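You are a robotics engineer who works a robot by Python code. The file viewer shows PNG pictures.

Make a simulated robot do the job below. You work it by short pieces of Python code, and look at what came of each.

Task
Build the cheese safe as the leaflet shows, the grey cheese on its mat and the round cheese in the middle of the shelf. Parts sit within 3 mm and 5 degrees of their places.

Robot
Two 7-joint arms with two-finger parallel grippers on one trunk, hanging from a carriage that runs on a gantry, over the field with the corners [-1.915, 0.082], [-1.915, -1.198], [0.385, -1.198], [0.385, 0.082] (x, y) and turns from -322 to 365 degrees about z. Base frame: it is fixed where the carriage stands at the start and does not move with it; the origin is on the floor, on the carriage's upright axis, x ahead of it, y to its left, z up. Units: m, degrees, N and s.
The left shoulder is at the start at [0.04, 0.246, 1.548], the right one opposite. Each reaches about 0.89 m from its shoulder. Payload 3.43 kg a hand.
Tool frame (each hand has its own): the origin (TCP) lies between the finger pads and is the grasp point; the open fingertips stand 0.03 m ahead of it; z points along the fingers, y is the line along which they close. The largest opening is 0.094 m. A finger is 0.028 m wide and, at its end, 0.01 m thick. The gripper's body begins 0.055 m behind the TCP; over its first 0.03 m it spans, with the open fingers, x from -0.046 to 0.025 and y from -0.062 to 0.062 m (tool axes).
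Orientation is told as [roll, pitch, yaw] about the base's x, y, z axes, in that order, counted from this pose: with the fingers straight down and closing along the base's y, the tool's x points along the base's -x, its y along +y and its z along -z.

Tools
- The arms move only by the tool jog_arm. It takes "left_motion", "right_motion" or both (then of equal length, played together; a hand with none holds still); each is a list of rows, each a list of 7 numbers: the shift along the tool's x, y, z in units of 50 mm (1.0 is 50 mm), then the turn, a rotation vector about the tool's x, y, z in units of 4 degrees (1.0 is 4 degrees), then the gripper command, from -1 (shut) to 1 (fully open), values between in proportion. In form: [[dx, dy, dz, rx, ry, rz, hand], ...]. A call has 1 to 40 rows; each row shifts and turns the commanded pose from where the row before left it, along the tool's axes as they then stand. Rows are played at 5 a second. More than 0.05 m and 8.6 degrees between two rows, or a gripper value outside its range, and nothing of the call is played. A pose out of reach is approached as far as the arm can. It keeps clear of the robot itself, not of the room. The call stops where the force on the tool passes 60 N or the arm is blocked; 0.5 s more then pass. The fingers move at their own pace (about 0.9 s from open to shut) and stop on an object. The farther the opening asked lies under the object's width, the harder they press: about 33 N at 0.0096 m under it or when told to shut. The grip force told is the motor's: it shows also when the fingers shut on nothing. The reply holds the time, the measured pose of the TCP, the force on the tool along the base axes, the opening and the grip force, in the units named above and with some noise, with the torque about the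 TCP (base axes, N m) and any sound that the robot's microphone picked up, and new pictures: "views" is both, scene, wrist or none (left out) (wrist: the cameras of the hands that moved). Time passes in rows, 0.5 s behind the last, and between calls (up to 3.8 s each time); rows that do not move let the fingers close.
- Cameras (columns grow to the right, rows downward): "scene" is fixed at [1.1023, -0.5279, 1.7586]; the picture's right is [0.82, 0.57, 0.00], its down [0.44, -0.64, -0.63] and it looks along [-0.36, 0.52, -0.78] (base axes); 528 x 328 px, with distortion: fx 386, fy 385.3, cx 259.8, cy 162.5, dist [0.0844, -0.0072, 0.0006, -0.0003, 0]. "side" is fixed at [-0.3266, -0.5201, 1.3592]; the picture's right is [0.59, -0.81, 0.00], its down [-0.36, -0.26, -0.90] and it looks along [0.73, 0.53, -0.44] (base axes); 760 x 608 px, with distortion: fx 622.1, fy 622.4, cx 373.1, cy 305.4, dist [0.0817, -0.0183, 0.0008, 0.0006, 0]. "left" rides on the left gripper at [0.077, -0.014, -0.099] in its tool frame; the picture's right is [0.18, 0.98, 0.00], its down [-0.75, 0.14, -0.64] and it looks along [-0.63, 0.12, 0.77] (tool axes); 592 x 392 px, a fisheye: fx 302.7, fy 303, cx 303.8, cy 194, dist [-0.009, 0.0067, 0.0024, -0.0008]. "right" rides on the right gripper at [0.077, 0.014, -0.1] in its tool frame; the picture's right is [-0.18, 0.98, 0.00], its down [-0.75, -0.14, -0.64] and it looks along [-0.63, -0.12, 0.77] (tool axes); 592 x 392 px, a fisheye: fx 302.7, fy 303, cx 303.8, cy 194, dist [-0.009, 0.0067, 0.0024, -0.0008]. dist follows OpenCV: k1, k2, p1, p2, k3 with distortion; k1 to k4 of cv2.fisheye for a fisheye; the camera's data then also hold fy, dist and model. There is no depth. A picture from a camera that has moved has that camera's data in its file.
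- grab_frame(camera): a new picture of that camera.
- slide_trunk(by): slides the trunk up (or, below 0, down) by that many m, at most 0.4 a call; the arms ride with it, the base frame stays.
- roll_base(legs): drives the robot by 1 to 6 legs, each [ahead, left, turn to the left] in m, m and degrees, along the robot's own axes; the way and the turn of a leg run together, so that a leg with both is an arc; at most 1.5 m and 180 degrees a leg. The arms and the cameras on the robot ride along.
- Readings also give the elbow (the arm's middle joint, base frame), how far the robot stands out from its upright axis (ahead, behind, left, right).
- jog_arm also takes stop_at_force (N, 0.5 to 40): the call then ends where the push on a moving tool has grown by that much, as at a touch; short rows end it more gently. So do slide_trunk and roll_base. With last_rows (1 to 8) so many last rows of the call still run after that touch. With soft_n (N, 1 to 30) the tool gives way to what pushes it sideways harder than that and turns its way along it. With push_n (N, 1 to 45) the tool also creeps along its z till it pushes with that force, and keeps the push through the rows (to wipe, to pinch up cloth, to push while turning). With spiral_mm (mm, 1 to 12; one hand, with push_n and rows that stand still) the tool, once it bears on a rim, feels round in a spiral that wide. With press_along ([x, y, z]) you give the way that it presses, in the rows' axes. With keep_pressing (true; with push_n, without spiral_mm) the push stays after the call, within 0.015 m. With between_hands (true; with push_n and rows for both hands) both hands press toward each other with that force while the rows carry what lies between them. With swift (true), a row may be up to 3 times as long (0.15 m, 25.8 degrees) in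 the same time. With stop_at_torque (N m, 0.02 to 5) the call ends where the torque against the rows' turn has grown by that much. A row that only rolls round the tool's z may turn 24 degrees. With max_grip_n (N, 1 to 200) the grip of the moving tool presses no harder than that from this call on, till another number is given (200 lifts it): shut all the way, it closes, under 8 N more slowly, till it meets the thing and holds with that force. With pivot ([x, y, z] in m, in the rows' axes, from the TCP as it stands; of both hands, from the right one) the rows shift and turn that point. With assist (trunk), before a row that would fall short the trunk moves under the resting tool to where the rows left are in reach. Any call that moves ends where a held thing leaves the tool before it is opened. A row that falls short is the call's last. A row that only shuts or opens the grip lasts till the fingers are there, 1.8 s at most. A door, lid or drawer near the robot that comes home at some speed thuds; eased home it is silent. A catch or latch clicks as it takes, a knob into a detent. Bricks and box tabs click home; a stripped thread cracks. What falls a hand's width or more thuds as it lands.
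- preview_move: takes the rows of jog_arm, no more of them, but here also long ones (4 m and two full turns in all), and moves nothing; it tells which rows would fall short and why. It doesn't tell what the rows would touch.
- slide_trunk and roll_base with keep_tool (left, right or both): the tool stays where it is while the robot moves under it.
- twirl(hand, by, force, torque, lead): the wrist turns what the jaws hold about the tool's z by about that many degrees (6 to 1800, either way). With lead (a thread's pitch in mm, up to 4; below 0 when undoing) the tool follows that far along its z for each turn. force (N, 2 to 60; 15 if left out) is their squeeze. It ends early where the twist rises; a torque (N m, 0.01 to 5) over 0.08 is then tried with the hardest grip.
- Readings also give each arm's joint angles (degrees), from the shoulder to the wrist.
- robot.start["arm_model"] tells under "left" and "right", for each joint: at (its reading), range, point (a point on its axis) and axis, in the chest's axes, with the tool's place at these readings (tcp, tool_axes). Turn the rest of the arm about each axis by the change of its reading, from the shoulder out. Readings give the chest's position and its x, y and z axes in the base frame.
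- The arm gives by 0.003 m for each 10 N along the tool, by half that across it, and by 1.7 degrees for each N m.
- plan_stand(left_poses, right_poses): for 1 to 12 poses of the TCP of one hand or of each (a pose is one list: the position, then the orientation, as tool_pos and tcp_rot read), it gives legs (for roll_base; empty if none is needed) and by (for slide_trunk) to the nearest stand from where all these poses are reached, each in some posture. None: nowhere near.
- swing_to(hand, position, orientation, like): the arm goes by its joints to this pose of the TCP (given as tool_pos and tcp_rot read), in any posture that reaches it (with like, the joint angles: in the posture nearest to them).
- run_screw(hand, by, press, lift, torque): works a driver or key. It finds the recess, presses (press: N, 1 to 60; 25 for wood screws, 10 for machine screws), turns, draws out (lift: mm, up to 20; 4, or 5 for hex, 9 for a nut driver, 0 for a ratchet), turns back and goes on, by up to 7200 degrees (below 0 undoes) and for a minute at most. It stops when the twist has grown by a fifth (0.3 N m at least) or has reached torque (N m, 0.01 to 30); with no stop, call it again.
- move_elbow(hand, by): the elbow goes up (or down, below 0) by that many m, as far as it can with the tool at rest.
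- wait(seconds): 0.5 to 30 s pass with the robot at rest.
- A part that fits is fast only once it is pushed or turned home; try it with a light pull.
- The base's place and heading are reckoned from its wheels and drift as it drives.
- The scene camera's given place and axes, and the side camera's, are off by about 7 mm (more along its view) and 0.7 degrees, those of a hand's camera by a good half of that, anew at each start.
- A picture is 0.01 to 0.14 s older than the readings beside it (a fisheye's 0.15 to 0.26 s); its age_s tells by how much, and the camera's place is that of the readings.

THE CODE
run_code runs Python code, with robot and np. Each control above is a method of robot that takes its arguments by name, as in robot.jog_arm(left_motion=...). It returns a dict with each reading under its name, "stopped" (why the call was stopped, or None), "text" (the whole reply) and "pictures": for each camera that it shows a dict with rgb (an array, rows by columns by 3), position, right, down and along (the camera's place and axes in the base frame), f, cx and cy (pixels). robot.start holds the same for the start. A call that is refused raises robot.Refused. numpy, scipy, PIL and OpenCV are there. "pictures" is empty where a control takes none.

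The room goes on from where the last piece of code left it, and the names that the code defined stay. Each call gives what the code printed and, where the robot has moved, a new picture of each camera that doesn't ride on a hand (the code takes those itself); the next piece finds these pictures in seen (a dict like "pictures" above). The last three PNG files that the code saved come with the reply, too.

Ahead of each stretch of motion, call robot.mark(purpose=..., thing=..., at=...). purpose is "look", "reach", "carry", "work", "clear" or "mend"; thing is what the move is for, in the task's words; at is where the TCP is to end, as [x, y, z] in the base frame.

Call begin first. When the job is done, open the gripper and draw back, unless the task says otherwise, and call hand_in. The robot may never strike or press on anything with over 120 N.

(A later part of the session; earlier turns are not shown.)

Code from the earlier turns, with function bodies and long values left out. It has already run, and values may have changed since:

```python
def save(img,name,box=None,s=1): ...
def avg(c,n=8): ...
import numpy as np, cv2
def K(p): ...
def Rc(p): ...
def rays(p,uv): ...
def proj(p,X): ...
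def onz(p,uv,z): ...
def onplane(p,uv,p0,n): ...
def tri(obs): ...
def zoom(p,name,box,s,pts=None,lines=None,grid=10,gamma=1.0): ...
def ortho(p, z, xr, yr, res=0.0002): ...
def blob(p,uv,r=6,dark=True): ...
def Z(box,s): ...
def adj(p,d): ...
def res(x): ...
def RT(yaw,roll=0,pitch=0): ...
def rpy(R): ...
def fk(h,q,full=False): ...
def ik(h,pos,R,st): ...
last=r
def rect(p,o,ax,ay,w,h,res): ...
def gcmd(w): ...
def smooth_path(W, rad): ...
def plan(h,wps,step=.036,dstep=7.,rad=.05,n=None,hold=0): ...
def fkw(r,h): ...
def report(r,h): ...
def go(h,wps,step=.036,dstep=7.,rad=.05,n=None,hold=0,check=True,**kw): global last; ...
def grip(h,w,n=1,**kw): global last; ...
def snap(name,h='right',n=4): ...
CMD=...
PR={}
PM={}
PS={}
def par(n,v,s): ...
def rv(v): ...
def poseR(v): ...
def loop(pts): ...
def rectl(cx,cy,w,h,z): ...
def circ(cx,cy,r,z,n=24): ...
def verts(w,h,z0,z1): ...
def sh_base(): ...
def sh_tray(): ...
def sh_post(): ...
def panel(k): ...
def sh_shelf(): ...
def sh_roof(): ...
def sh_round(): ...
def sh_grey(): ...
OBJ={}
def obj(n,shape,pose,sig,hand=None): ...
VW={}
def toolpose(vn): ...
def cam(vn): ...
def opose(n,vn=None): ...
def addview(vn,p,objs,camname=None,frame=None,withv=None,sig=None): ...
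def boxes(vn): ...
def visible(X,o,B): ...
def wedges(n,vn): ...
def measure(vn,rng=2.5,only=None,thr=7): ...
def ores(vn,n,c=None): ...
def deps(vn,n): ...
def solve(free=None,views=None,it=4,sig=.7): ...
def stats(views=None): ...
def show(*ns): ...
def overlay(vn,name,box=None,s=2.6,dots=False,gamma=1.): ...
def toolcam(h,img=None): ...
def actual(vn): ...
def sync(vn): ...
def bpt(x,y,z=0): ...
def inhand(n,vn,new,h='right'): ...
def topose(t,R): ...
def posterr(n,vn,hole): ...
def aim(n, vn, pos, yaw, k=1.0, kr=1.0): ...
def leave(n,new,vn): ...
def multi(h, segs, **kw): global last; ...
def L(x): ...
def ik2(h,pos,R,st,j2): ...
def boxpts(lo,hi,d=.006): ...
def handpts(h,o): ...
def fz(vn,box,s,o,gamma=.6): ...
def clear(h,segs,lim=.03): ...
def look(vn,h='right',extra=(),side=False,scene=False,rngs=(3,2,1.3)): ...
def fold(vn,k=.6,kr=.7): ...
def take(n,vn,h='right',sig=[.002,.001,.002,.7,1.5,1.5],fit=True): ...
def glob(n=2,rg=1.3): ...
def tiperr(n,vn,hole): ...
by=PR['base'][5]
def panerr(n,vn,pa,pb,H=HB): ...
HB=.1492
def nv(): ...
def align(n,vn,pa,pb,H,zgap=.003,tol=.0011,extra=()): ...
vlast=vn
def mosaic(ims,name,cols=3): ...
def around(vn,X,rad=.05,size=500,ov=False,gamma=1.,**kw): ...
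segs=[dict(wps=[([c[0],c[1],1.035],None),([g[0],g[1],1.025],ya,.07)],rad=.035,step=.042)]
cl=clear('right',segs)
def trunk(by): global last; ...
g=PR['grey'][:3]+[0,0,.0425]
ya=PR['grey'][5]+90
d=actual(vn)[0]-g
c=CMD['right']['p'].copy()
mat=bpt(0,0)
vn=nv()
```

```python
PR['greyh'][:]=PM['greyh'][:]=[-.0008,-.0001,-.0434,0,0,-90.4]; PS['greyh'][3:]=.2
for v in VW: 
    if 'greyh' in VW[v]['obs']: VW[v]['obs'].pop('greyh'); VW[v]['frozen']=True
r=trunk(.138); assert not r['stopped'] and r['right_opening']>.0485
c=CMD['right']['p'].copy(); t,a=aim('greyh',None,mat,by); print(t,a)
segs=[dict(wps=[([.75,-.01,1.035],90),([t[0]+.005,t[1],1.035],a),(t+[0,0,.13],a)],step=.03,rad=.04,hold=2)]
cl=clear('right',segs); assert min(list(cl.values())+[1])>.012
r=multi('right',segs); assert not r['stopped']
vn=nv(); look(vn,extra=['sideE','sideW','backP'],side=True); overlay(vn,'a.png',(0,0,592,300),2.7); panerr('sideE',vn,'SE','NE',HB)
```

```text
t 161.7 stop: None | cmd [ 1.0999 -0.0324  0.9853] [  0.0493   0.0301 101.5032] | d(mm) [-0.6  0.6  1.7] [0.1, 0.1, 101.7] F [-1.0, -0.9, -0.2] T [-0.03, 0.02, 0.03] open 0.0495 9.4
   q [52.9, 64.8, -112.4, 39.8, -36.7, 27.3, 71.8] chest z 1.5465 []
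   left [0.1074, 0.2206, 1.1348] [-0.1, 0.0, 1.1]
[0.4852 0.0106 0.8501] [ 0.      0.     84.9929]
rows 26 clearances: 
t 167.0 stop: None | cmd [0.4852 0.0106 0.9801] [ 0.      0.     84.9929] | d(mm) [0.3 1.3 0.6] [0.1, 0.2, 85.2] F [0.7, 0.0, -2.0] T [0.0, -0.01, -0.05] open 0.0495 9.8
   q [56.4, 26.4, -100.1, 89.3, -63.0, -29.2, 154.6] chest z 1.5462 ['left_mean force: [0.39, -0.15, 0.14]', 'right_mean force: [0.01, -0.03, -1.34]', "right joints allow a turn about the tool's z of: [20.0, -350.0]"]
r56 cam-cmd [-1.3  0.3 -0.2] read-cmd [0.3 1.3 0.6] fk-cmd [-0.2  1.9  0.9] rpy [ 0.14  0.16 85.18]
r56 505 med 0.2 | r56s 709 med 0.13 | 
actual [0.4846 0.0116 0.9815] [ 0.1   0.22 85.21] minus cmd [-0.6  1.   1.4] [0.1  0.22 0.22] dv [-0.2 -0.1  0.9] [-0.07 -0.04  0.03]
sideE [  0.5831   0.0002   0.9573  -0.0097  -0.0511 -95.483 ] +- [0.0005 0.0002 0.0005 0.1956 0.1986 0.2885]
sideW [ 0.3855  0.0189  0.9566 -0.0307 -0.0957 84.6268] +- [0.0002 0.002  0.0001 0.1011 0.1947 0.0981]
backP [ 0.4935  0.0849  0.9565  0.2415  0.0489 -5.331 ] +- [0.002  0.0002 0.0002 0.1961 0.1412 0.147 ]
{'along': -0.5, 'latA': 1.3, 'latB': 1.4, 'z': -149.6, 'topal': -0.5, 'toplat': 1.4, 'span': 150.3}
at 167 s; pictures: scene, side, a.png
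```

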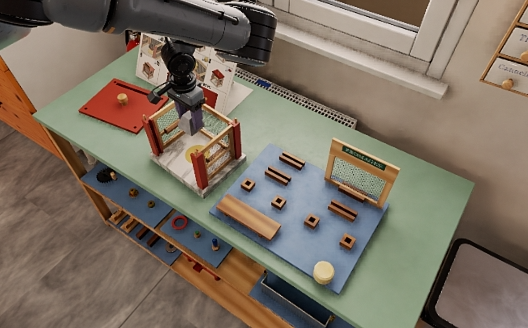

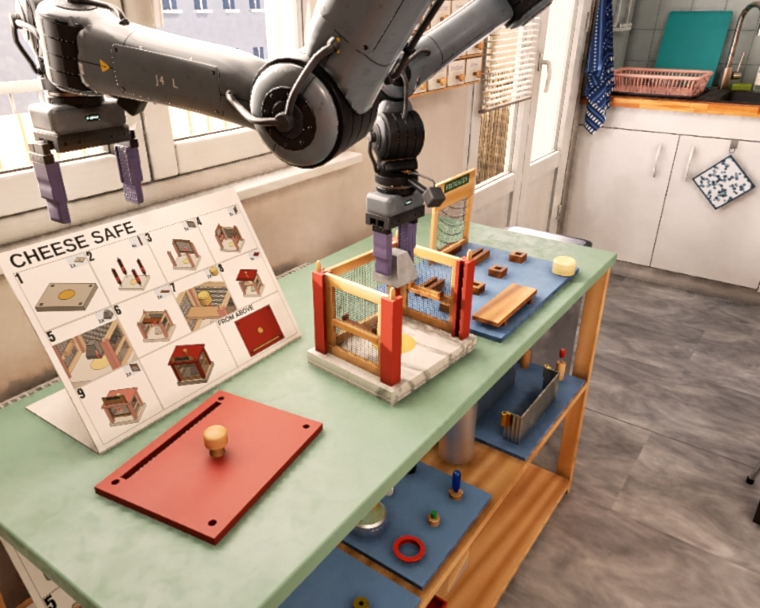

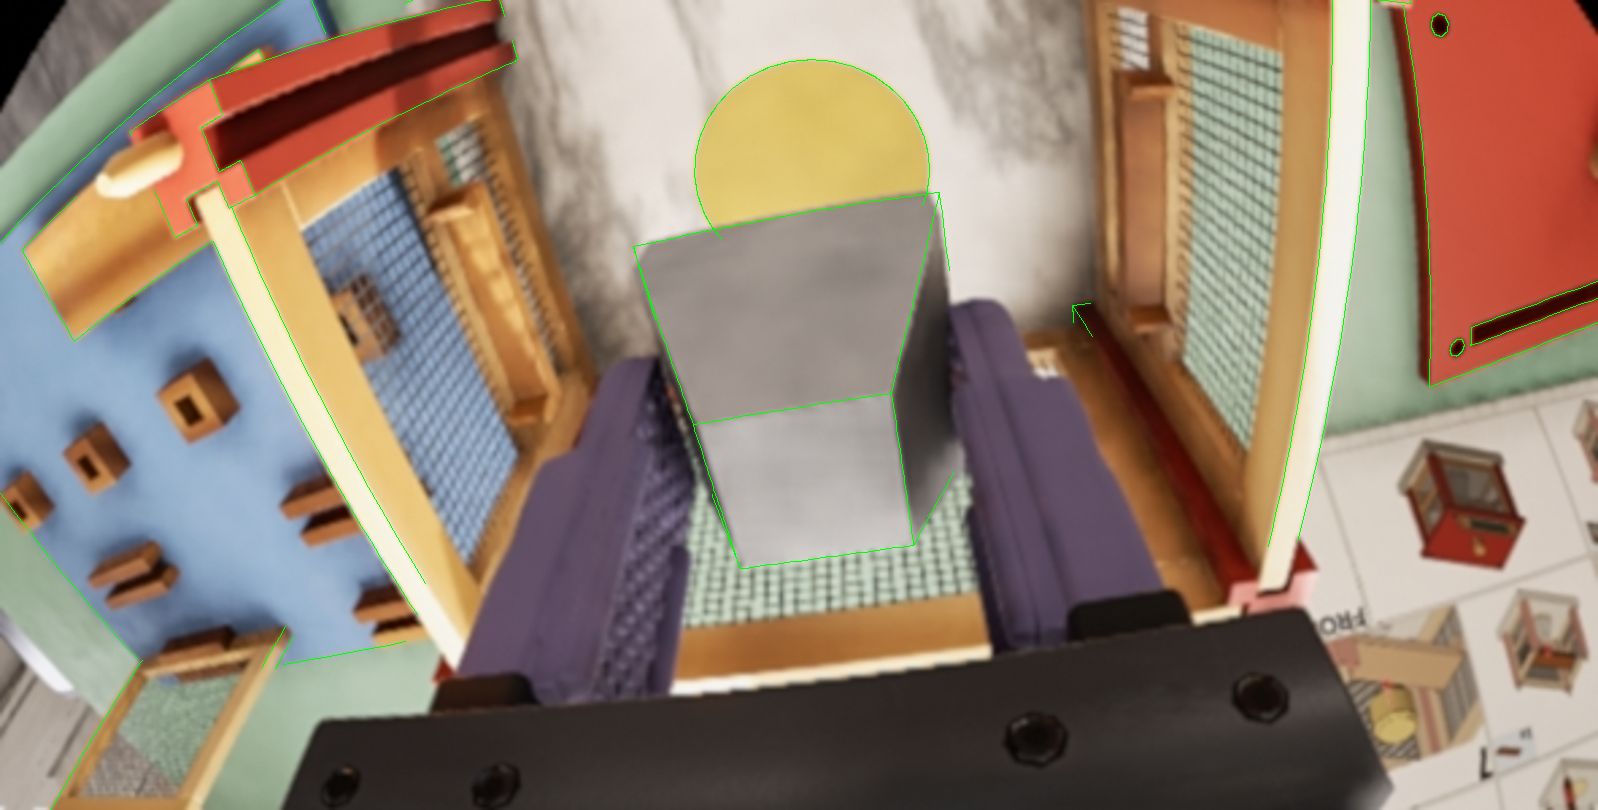

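```python
import inspect
print(mat, by, PR['greyh'], PR.get('d_'+OBJ['greyh'][0]))
t,a=aim('greyh',None,mat,by); print(t,a)
print(actual(vn))
clear('right',[dict(wps=[(t+[0,0,.008],a)],step=.03,hold=2)])
overlay(vn,'a.png',None,2)
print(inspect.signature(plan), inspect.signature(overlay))
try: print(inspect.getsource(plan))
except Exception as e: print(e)
```

```text
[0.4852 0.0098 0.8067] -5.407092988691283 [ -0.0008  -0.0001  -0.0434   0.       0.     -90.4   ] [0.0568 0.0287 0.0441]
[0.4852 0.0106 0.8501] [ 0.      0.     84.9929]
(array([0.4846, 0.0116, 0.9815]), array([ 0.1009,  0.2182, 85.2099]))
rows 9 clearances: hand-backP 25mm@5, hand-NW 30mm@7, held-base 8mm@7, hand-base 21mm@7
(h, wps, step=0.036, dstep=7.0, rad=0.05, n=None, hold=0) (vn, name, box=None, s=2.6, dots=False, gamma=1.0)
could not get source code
at 167 s; pictures: a.png
```

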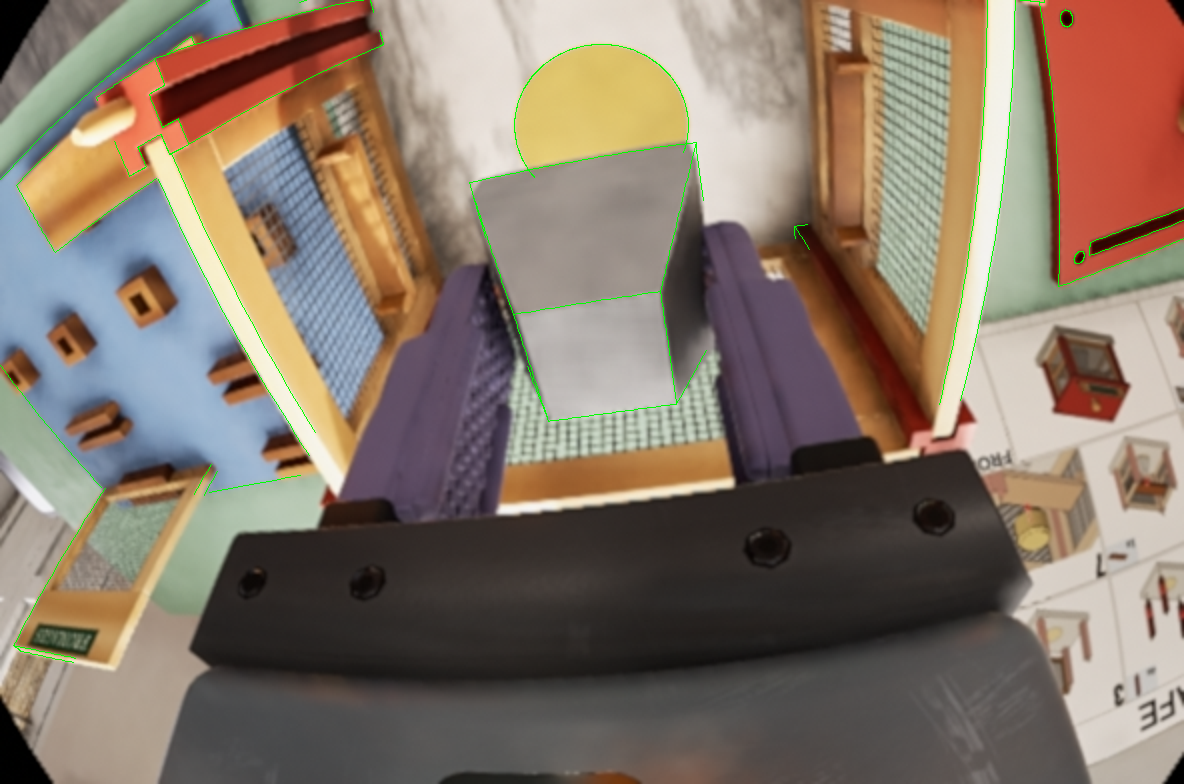

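```python
fold(vn)
t,a=aim('greyh',None,mat,by)
robot.mark(purpose='carry',thing='grey cheese',at=L(t))
multi('right',[dict(wps=[(t+[0,0,.007],a)],step=.025,hold=2)])
vn=nv(); look(vn,side=True)
tt,R=opose('greyh',vn); print((tt-mat)*1000, topose(tt,R)[3:])
overlay(vn,'a.png',None,2); overlay(vn+'s','b.png',None,1.5)
```

```text
t 168.9 stop: None | cmd [0.4852 0.0106 0.8571] [ 0.      0.     84.9929] | d(mm) [ 1.  -0.1  2.1] [0.0, -0.3, 85.1] F [0.0, 0.1, -1.0] T [0.01, 0.0, 0.02] open 0.0495 9.7
   q [47.3, 16.9, -106.6, 64.1, -45.0, -24.4, 139.4] chest z 1.5462 ['left_mean force: [0.09, -0.24, -0.01]', 'right_mean force: [0.09, 0.11, -1.24]', "right joints allow a turn about the tool's z of: [170.0, -340.0]"]
r57 cam-cmd [-0.4  0.6  0.8] read-cmd [ 1.  -0.1  2.1] fk-cmd [ 0.7 -0.2  0.9] rpy [ 0.08 -0.34 85.17]
r57 216 med 0.45 | r57s 627 med 0.13 | 
actual [0.4863 0.0101 0.8589] [ 0.06 -0.33 85.2 ] minus cmd [ 1.1 -0.5  1.7] [ 0.06 -0.33  0.21] dv [ 0.7 -0.6  0.5] [-0.01 -0.02  0.03]
[ 1.0727 -0.2575  8.7301] [ 0.3307  0.0296 -5.2   ]
at 169 s; pictures: scene, side, a.png, b.png
```

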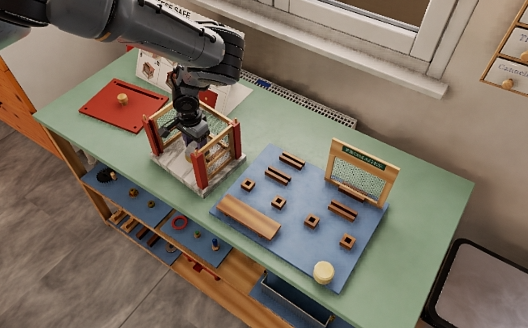

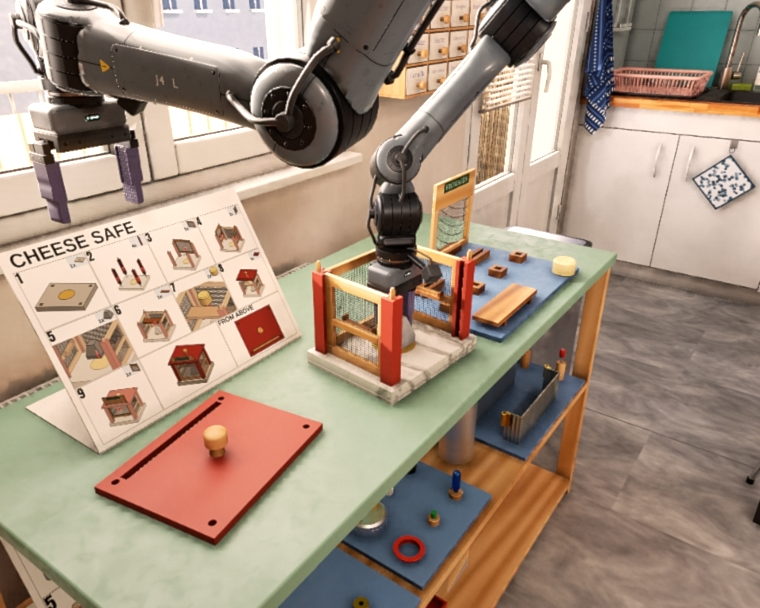

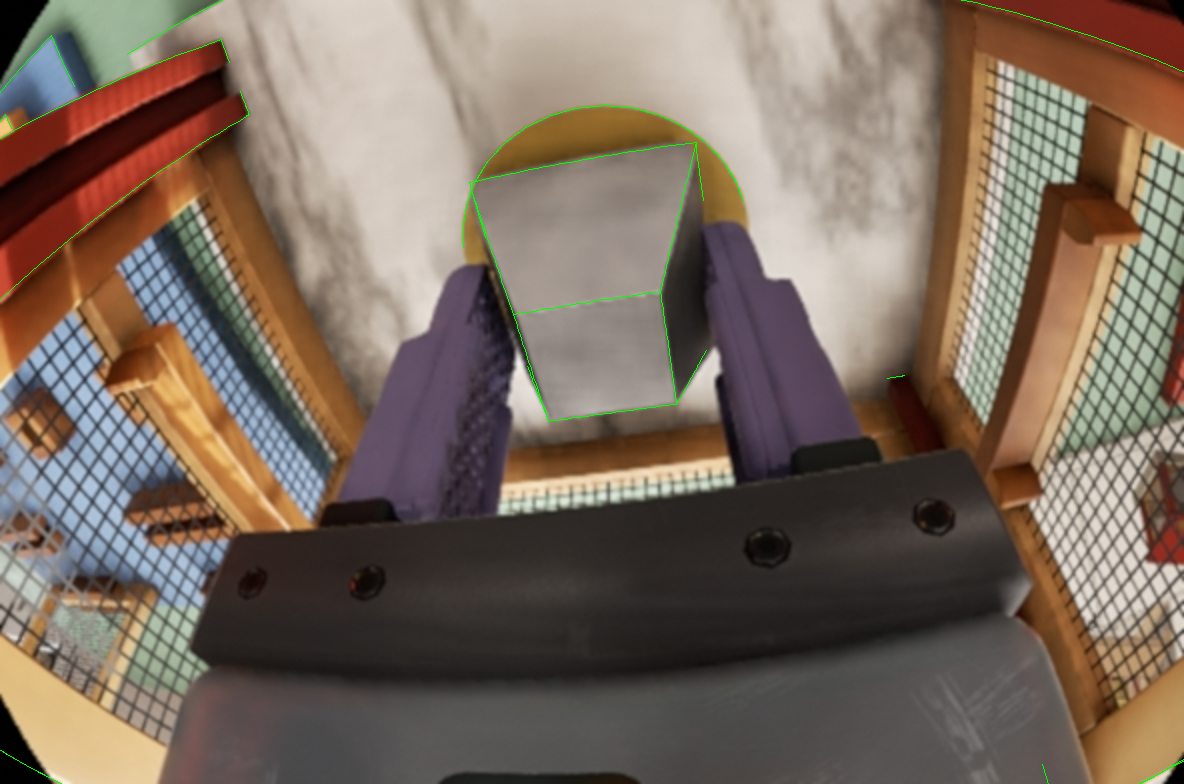

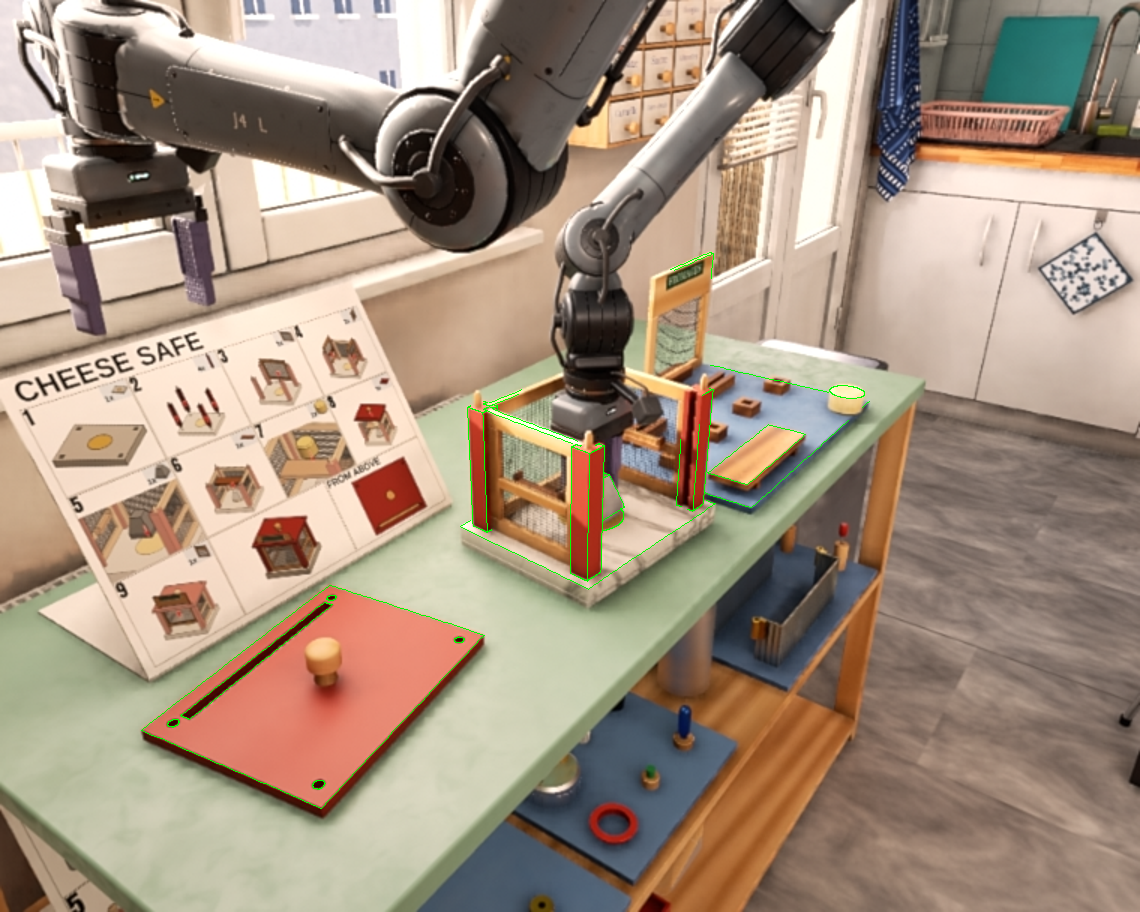

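```python
fold(vn,[.7,.6,1.],.6)
t,a=aim('greyh',None,mat,by); a=CMD['right']['a']+.8*(a-CMD['right']['a'])
r=multi('right',[dict(wps=[(t+[0,0,.004],a)],n=1),dict(wps=[(t+[0,0,-.002],a)],step=.0015)],stop_at_force=2.5)
vn=nv(); look(vn,side=True)
tt,R=opose('greyh',vn); print((tt-mat)*1000, topose(tt,R)[3:])
overlay(vn,'a.png',None,2)
```

```text
t 170.0 stop: stopped in row 3 (right hand): the force on the tool changed by as much as was asked; the commanded pose now lies on the row's line, as far along as the tool got | cmd [0.4852 0.0106 0.8481] [ 0.0069 -0.0393 85.0177] | d(mm) [-1.  -0.2  7.3] [-0.2, 0.0, 84.6] F [0.1, -0.4, 1.0] T [-0.01, 0.04, 0.04] open 0.0495 9.8
   q [47.0, 16.1, -106.3, 62.4, -45.3, -23.8, 139.4] chest z 1.5462 ["right joints allow a turn about the tool's z of: [170.0, -340.0]", "stopped in row 3 (right hand): the force on the tool changed by as much as was asked; the commanded pose now lies on the row's line, as far along as the tool got"]
r58 cam-cmd [-1.1 -0.8  7.3] read-cmd [-1.  -0.2  7.3] fk-cmd [0.1 1.3 6.9] rpy [-0.17  0.04 84.64]
r58 208 med 0.55 | r58s 643 med 0.13 | 
actual [0.4848 0.011  0.8557] [-0.17  0.01 84.65] minus cmd [-0.4  0.4  7.5] [-0.17  0.05 -0.37] dv [0.2 0.3 0.4] [0.02 0.   0.01]
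[-0.3083  0.379   5.5395] [-0.0277 -0.1638 -5.7529]
at 170 s; pictures: scene, side, a.png
```

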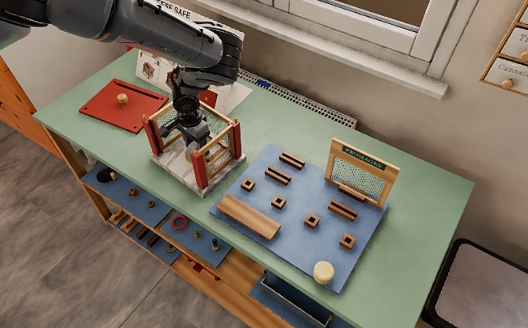

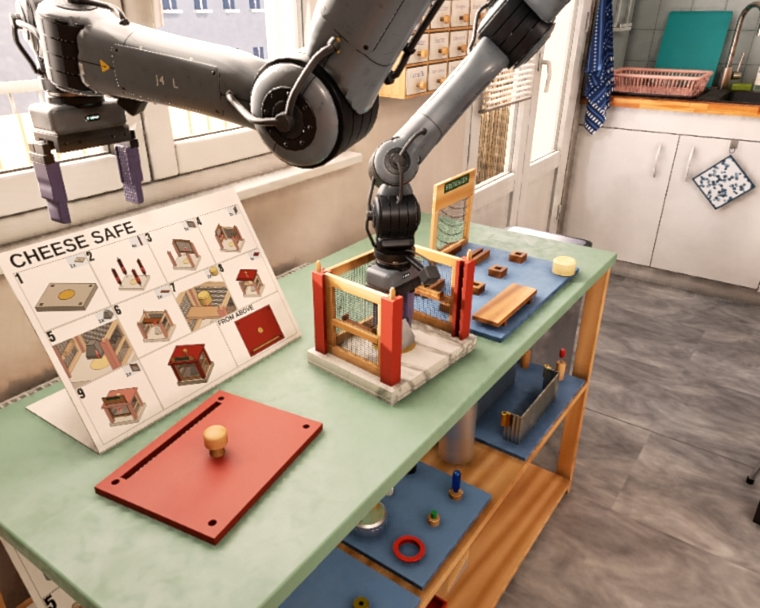

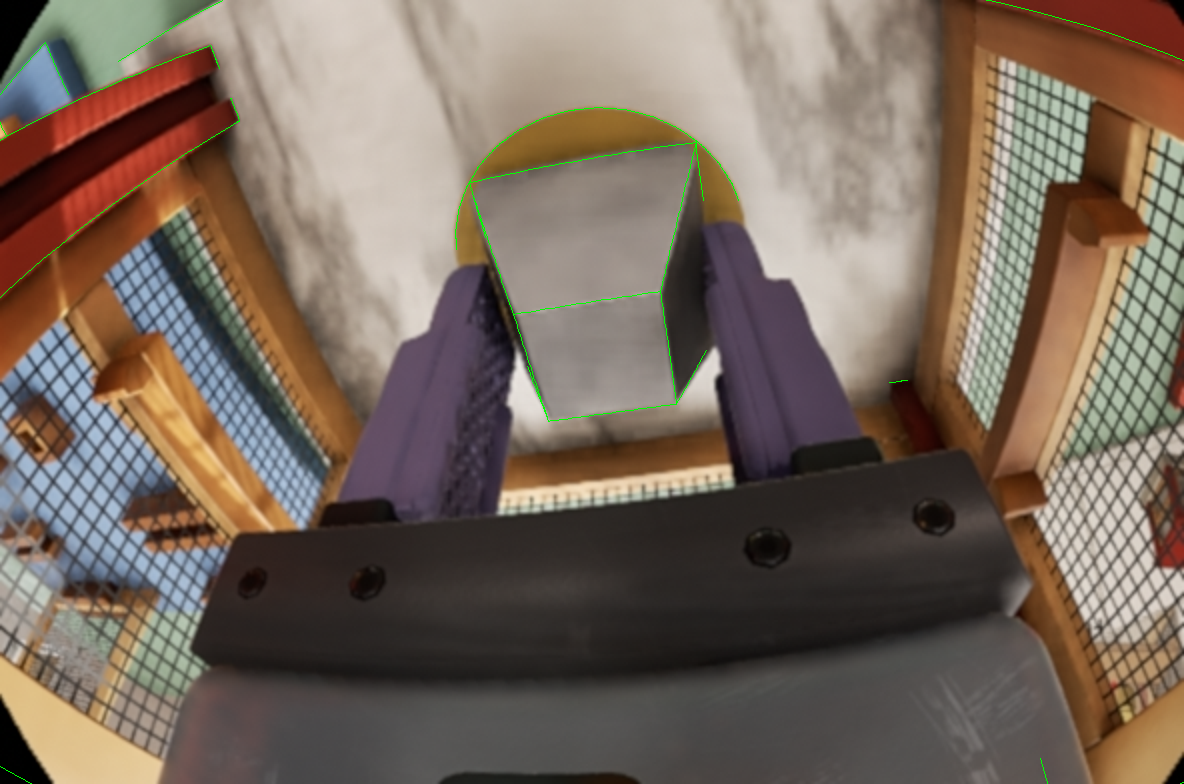

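```python
r=robot.wait(seconds=0.6); print(r['text'][:1200])
overlay(vn+'s','a.png',(350,270,470,380),8)
overlay(vn+'c','b.png',(150,100,250,190),9)
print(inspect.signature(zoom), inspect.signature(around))
```

```text
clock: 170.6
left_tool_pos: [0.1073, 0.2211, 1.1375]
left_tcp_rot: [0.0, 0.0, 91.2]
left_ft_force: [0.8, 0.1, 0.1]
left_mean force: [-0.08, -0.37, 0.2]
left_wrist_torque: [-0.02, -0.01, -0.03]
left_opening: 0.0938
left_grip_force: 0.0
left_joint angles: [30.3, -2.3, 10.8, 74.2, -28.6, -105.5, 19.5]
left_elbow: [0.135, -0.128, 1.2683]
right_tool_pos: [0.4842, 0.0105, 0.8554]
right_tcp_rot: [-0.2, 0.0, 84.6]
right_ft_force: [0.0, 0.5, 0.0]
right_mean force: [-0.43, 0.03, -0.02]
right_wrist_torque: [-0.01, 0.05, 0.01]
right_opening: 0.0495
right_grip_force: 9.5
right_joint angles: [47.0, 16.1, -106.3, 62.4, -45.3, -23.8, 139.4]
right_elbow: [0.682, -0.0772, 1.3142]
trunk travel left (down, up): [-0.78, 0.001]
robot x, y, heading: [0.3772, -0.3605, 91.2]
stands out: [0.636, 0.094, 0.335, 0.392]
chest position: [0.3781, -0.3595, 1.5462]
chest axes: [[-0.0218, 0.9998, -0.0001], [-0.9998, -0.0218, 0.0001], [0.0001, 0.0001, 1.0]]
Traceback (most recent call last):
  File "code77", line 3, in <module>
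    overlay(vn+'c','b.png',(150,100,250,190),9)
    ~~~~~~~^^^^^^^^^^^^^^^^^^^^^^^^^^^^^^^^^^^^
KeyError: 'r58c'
at 171 s; pictures: scene, side, a.png
```

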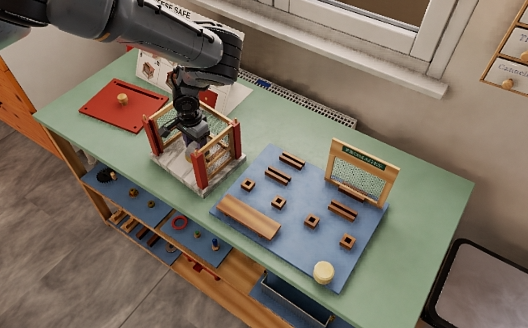

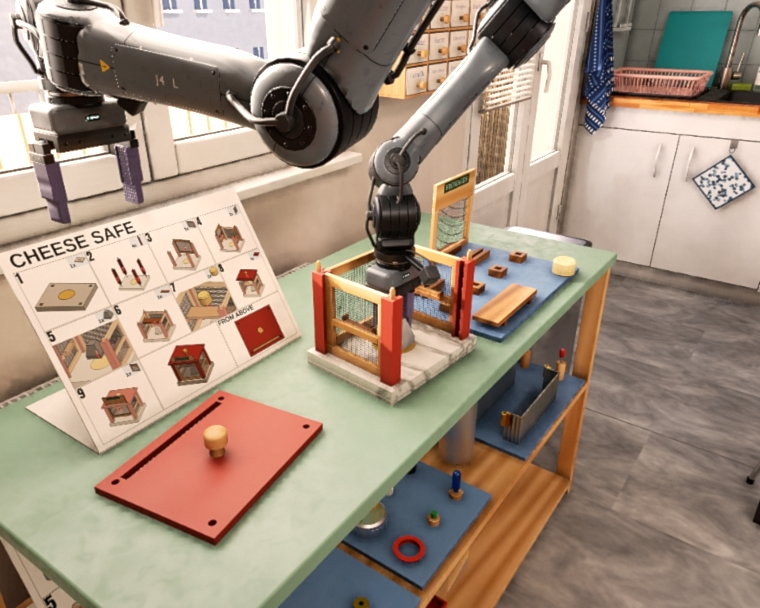

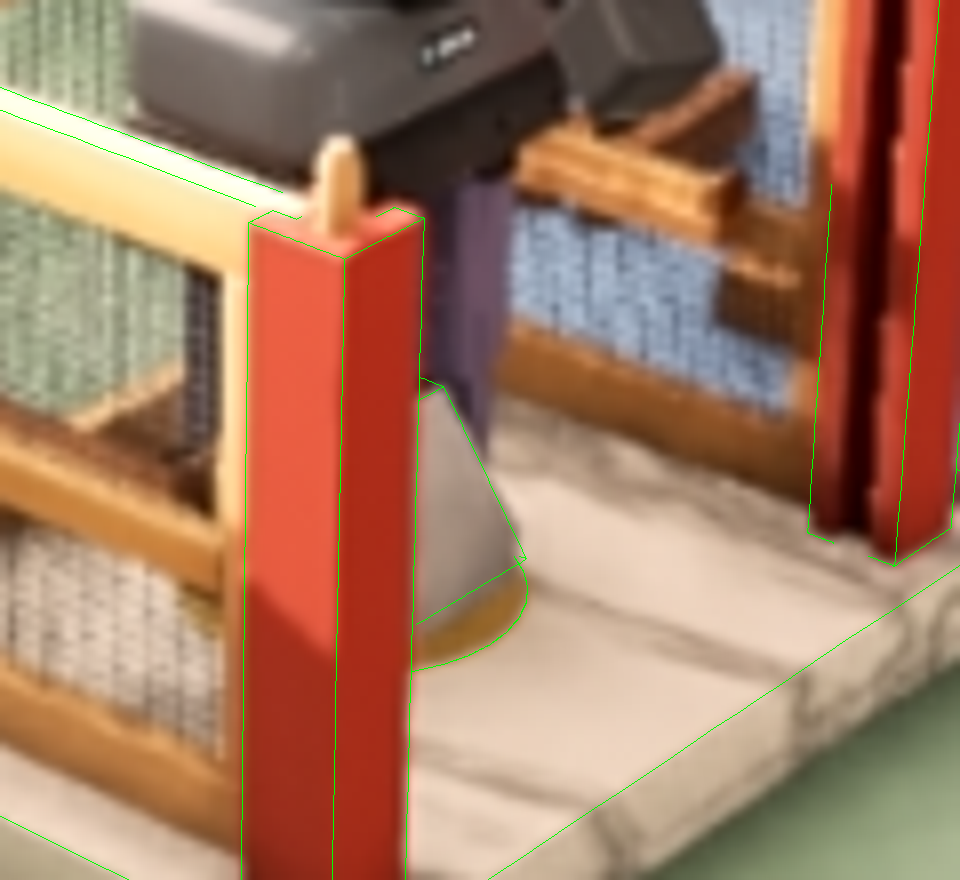

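```python
fold(vn,[.3,.3,1.],.3)
leave('greyh','greyP',vn)
p0=CMD['right']['p'].copy()
robot.mark(purpose='clear',thing='grey cheese',at=L(p0+[0,0,.17]))
grip('right',.068,1,max_grip_n=200)
vn=nv(); look(vn,extra=['greyP'],side=True)
print((PR['greyP'][:3]-mat)*1000)
S=PR['shelf2'][:3]; sy=PR['shelf2'][5]
segs=[dict(wps=[(p0+[0,0,.03],None,.068)],n=2),dict(wps=[(p0+[0,0,.185],None,.068),([S[0]-.03,S[1]+.01,1.04],160,.075),(S+[0,0,.09],180+sy,.075)],step=.03,rad=.04,hold=2)]
clear('right',segs)
overlay(vn,'a.png',None,2)
```

```text
t 171.2 stop: None | cmd [0.4851 0.0107 0.8557] [-0.0449 -0.0238 84.9065] | d(mm) [-0.7 -0.1 -0.3] [-0.2, 0.0, 84.6] F [0.1, -0.1, 0.3] T [0.01, 0.01, 0.03] open 0.0675 0.0
   q [47.0, 16.1, -106.3, 62.4, -45.3, -23.8, 139.4] chest z 1.5462 ['left_mean force: [-0.02, -0.46, -0.34]', 'right_mean force: [-0.21, -0.23, 0.07]', "right joints allow a turn about the tool's z of: [170.0, -340.0]"]
r59 cam-cmd [-0.7 -0.8 -0.3] read-cmd [-0.7 -0.1 -0.3] fk-cmd [ 0.4  1.3 -0.6] rpy [-0.15  0.03 84.64]
r59 234 med 0.41 | r59s 644 med 0.13 | 
actual [0.485  0.0111 0.8555] [-0.15 -0.   84.64] minus cmd [-0.1  0.4 -0.1] [-0.1   0.02 -0.26] dv [0.2 0.2 0.2] [ 0.03 -0.    0.  ]
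greyP [ 0.4855  0.0093  0.8122 -1.3399 -0.5764 -6.1106] +- [0.0002 0.0002 0.0003 0.1801 0.1329 0.1429]
[ 0.2126 -0.4539  5.4607]
rows 26 clearances: hand-base 26mm@0.5, hand-NW 30mm@0.5, hand-backP 25mm@2.5, hand-greyP 11mm@0.5
at 171 s; pictures: scene, side, a.png
```

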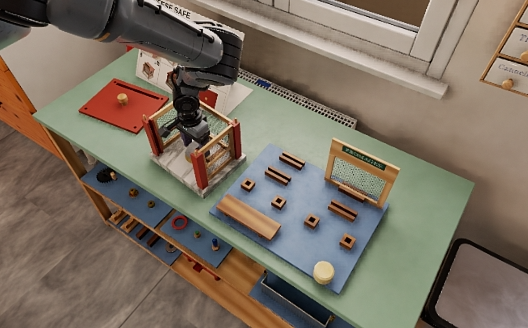

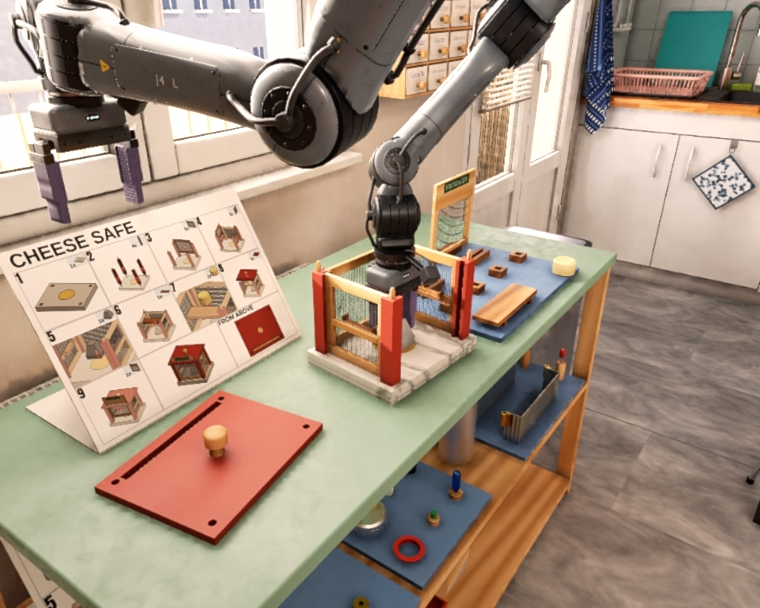

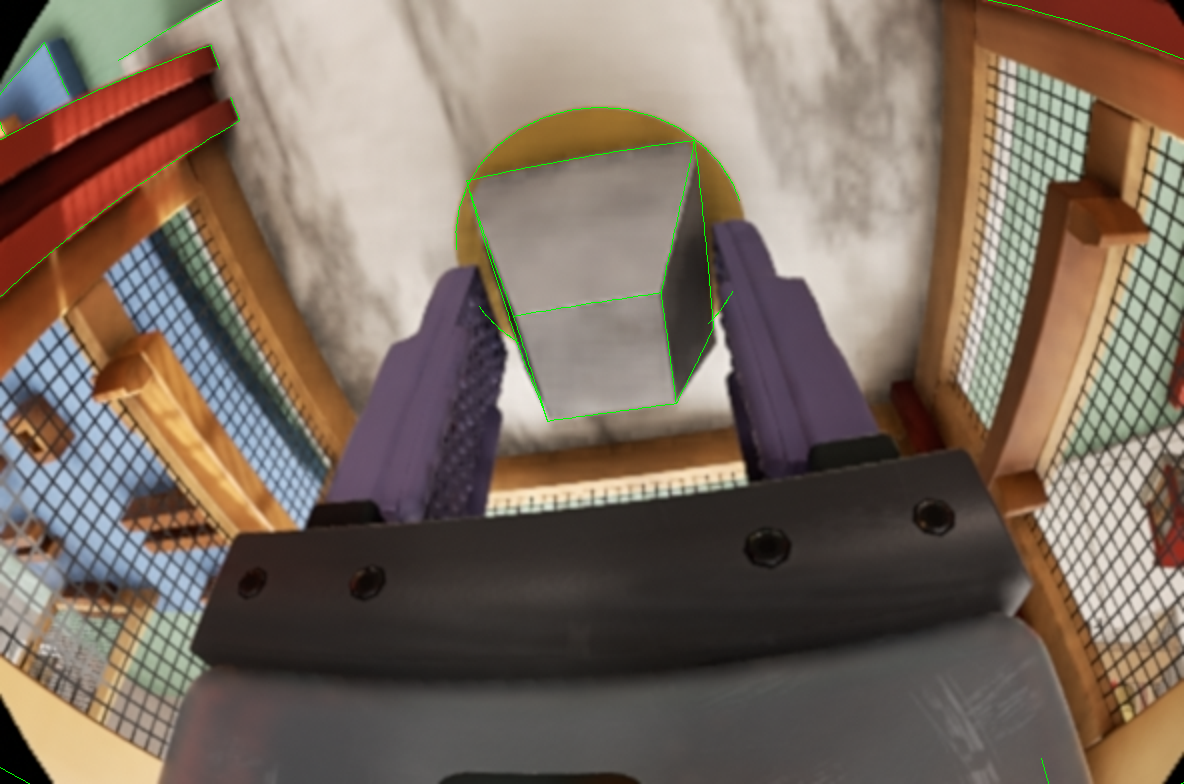

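```python
robot.mark(purpose='clear',thing='grey cheese',at=L(p0+[0,0,.06]))
multi('right',[dict(wps=[(p0+[0,0,.06],None,.068)],n=3)])
segs=[dict(wps=[(p0+[0,0,.15],None,.068),(p0+[0.005,-.003,.19],88,.07),([S[0]-.02,S[1]+.005,1.045],165,.076),(S+[0,0,.085],180+sy,.076)],step=.032,rad=.035,hold=2)]
c=clear('right',segs)
if min(c.values())>.015:
    robot.mark(purpose='reach',thing='shelf',at=L(S+[0,0,.018]))
    multi('right',segs)
    vn=nv(); look(vn,extra=['shelf2'],side=True,scene=True)
    overlay(vn,'a.png',None,2); overlay(vn+'s','b.png',(290,230,560,410),4.4); overlay(vn+'c','c.png',(130,90,300,250),6)
```

```text
t 172.1 stop: None | cmd [0.4851 0.0107 0.9157] [-0.0449 -0.0238 84.9065] | d(mm) [0.5 1.  0.1] [-0.2, -0.2, 84.7] F [0.5, -0.2, 0.1] T [0.0, -0.02, 0.0] open 0.0675 0.0
   q [50.8, 22.3, -102.1, 76.8, -53.8, -28.7, 145.7] chest z 1.5462 ["right joints allow a turn about the tool's z of: [190.0, -340.0]"]
rows 24 clearances: 
Traceback (most recent call last):
  File "code79", line 5, in <module>
    if min(c.values())>.015:
       ~~~^^^^^^^^^^^^
ValueError: min() iterable argument is empty
at 172 s; pictures: scene, side
```

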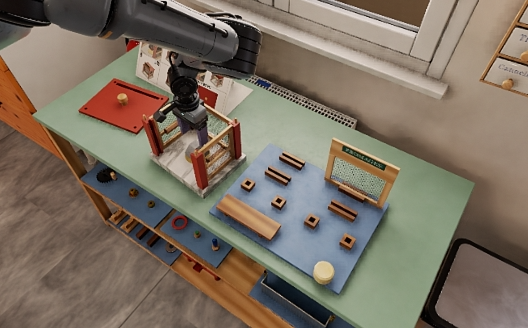

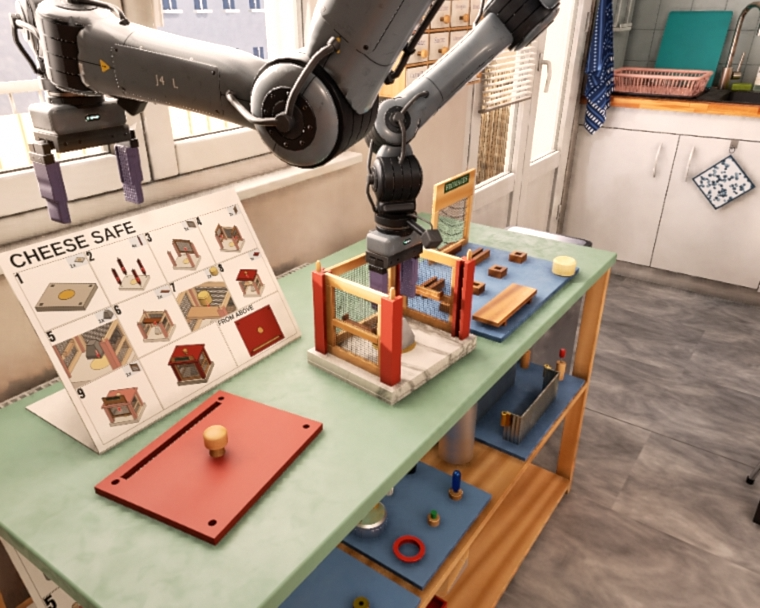

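```python
vn=nv(); look(vn,extra=['greyP'],side=True); vledge=vn
print((PR['greyP'][:3]-mat)*1000)
robot.mark(purpose='reach',thing='shelf',at=L(S+[0,0,.018]))
multi('right',segs)
vn=nv(); look(vn,extra=['shelf2'],side=True,scene=True)
overlay(vn,'a.png',None,2); overlay(vn+'s','b.png',(290,230,560,410),4.4); overlay(vledge,'c.png',None,2.4)
```

```text
r60 cam-cmd [-0.3  1.7 -0.8] read-cmd [0.5 1.  0.1] fk-cmd [ 0.8  1.6 -0.7] rpy [-0.19 -0.04 84.67]
r60 258 med 0.25 | r60s 635 med 0.12 | 
actual [0.4861 0.0113 0.913 ] [-0.18 -0.01 84.72] minus cmd [ 1.   0.6 -2.7] [-0.13  0.01 -0.19] dv [ 0.7 -0.8 -2.2] [-0.03  0.02  0.06]
greyP [ 0.4855  0.0096  0.812  -1.2477 -0.6288 -5.8815] +- [0.0001 0.0001 0.0002 0.1437 0.0929 0.1115]
[ 0.2627 -0.217   5.3075]
t 177.3 stop: None | cmd [ 0.7502 -0.0837  0.897 ] [  0.      0.    180.245] | d(mm) [-1.7  0.6 -2.4] [0.0, 0.0, -179.9] F [0.5, 0.2, 0.3] T [-0.03, 0.01, -0.03] open 0.0765 0.0
   q [51.6, 56.6, -119.5, 90.6, -27.1, -20.5, 28.8] chest z 1.5468 ['left_mean force: [0.01, 0.19, 0.02]', 'right_mean force: [0.1, -0.16, 0.13]', "right joints allow a turn about the tool's z of: [160.0, -210.0]"]
r61 cam-cmd [ 0.1  0.7 -2.7] read-cmd [-1.7  0.6 -2.4] fk-cmd [-0.4  1.1 -2.3] rpy [   0.02   -0.04 -179.88]
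r61 79 med 0.25 | r61s 770 med 0.14 | r61c 597 med 0.11 | 
actual [ 0.7497 -0.0836  0.8947] [   0.07   -0.03 -179.87] minus cmd [-0.4  0.1 -2.4] [ 0.07 -0.03 -0.11] dv [ 0.2 -0.7  0.1] [-0.04 -0.01  0.01]
shelf2 [ 0.7502 -0.0837  0.812   0.      0.      0.2632] +- [0.     0.     0.     0.     0.     0.0271]
at 177 s; pictures: scene, side, a.png, b.png, c.png
```

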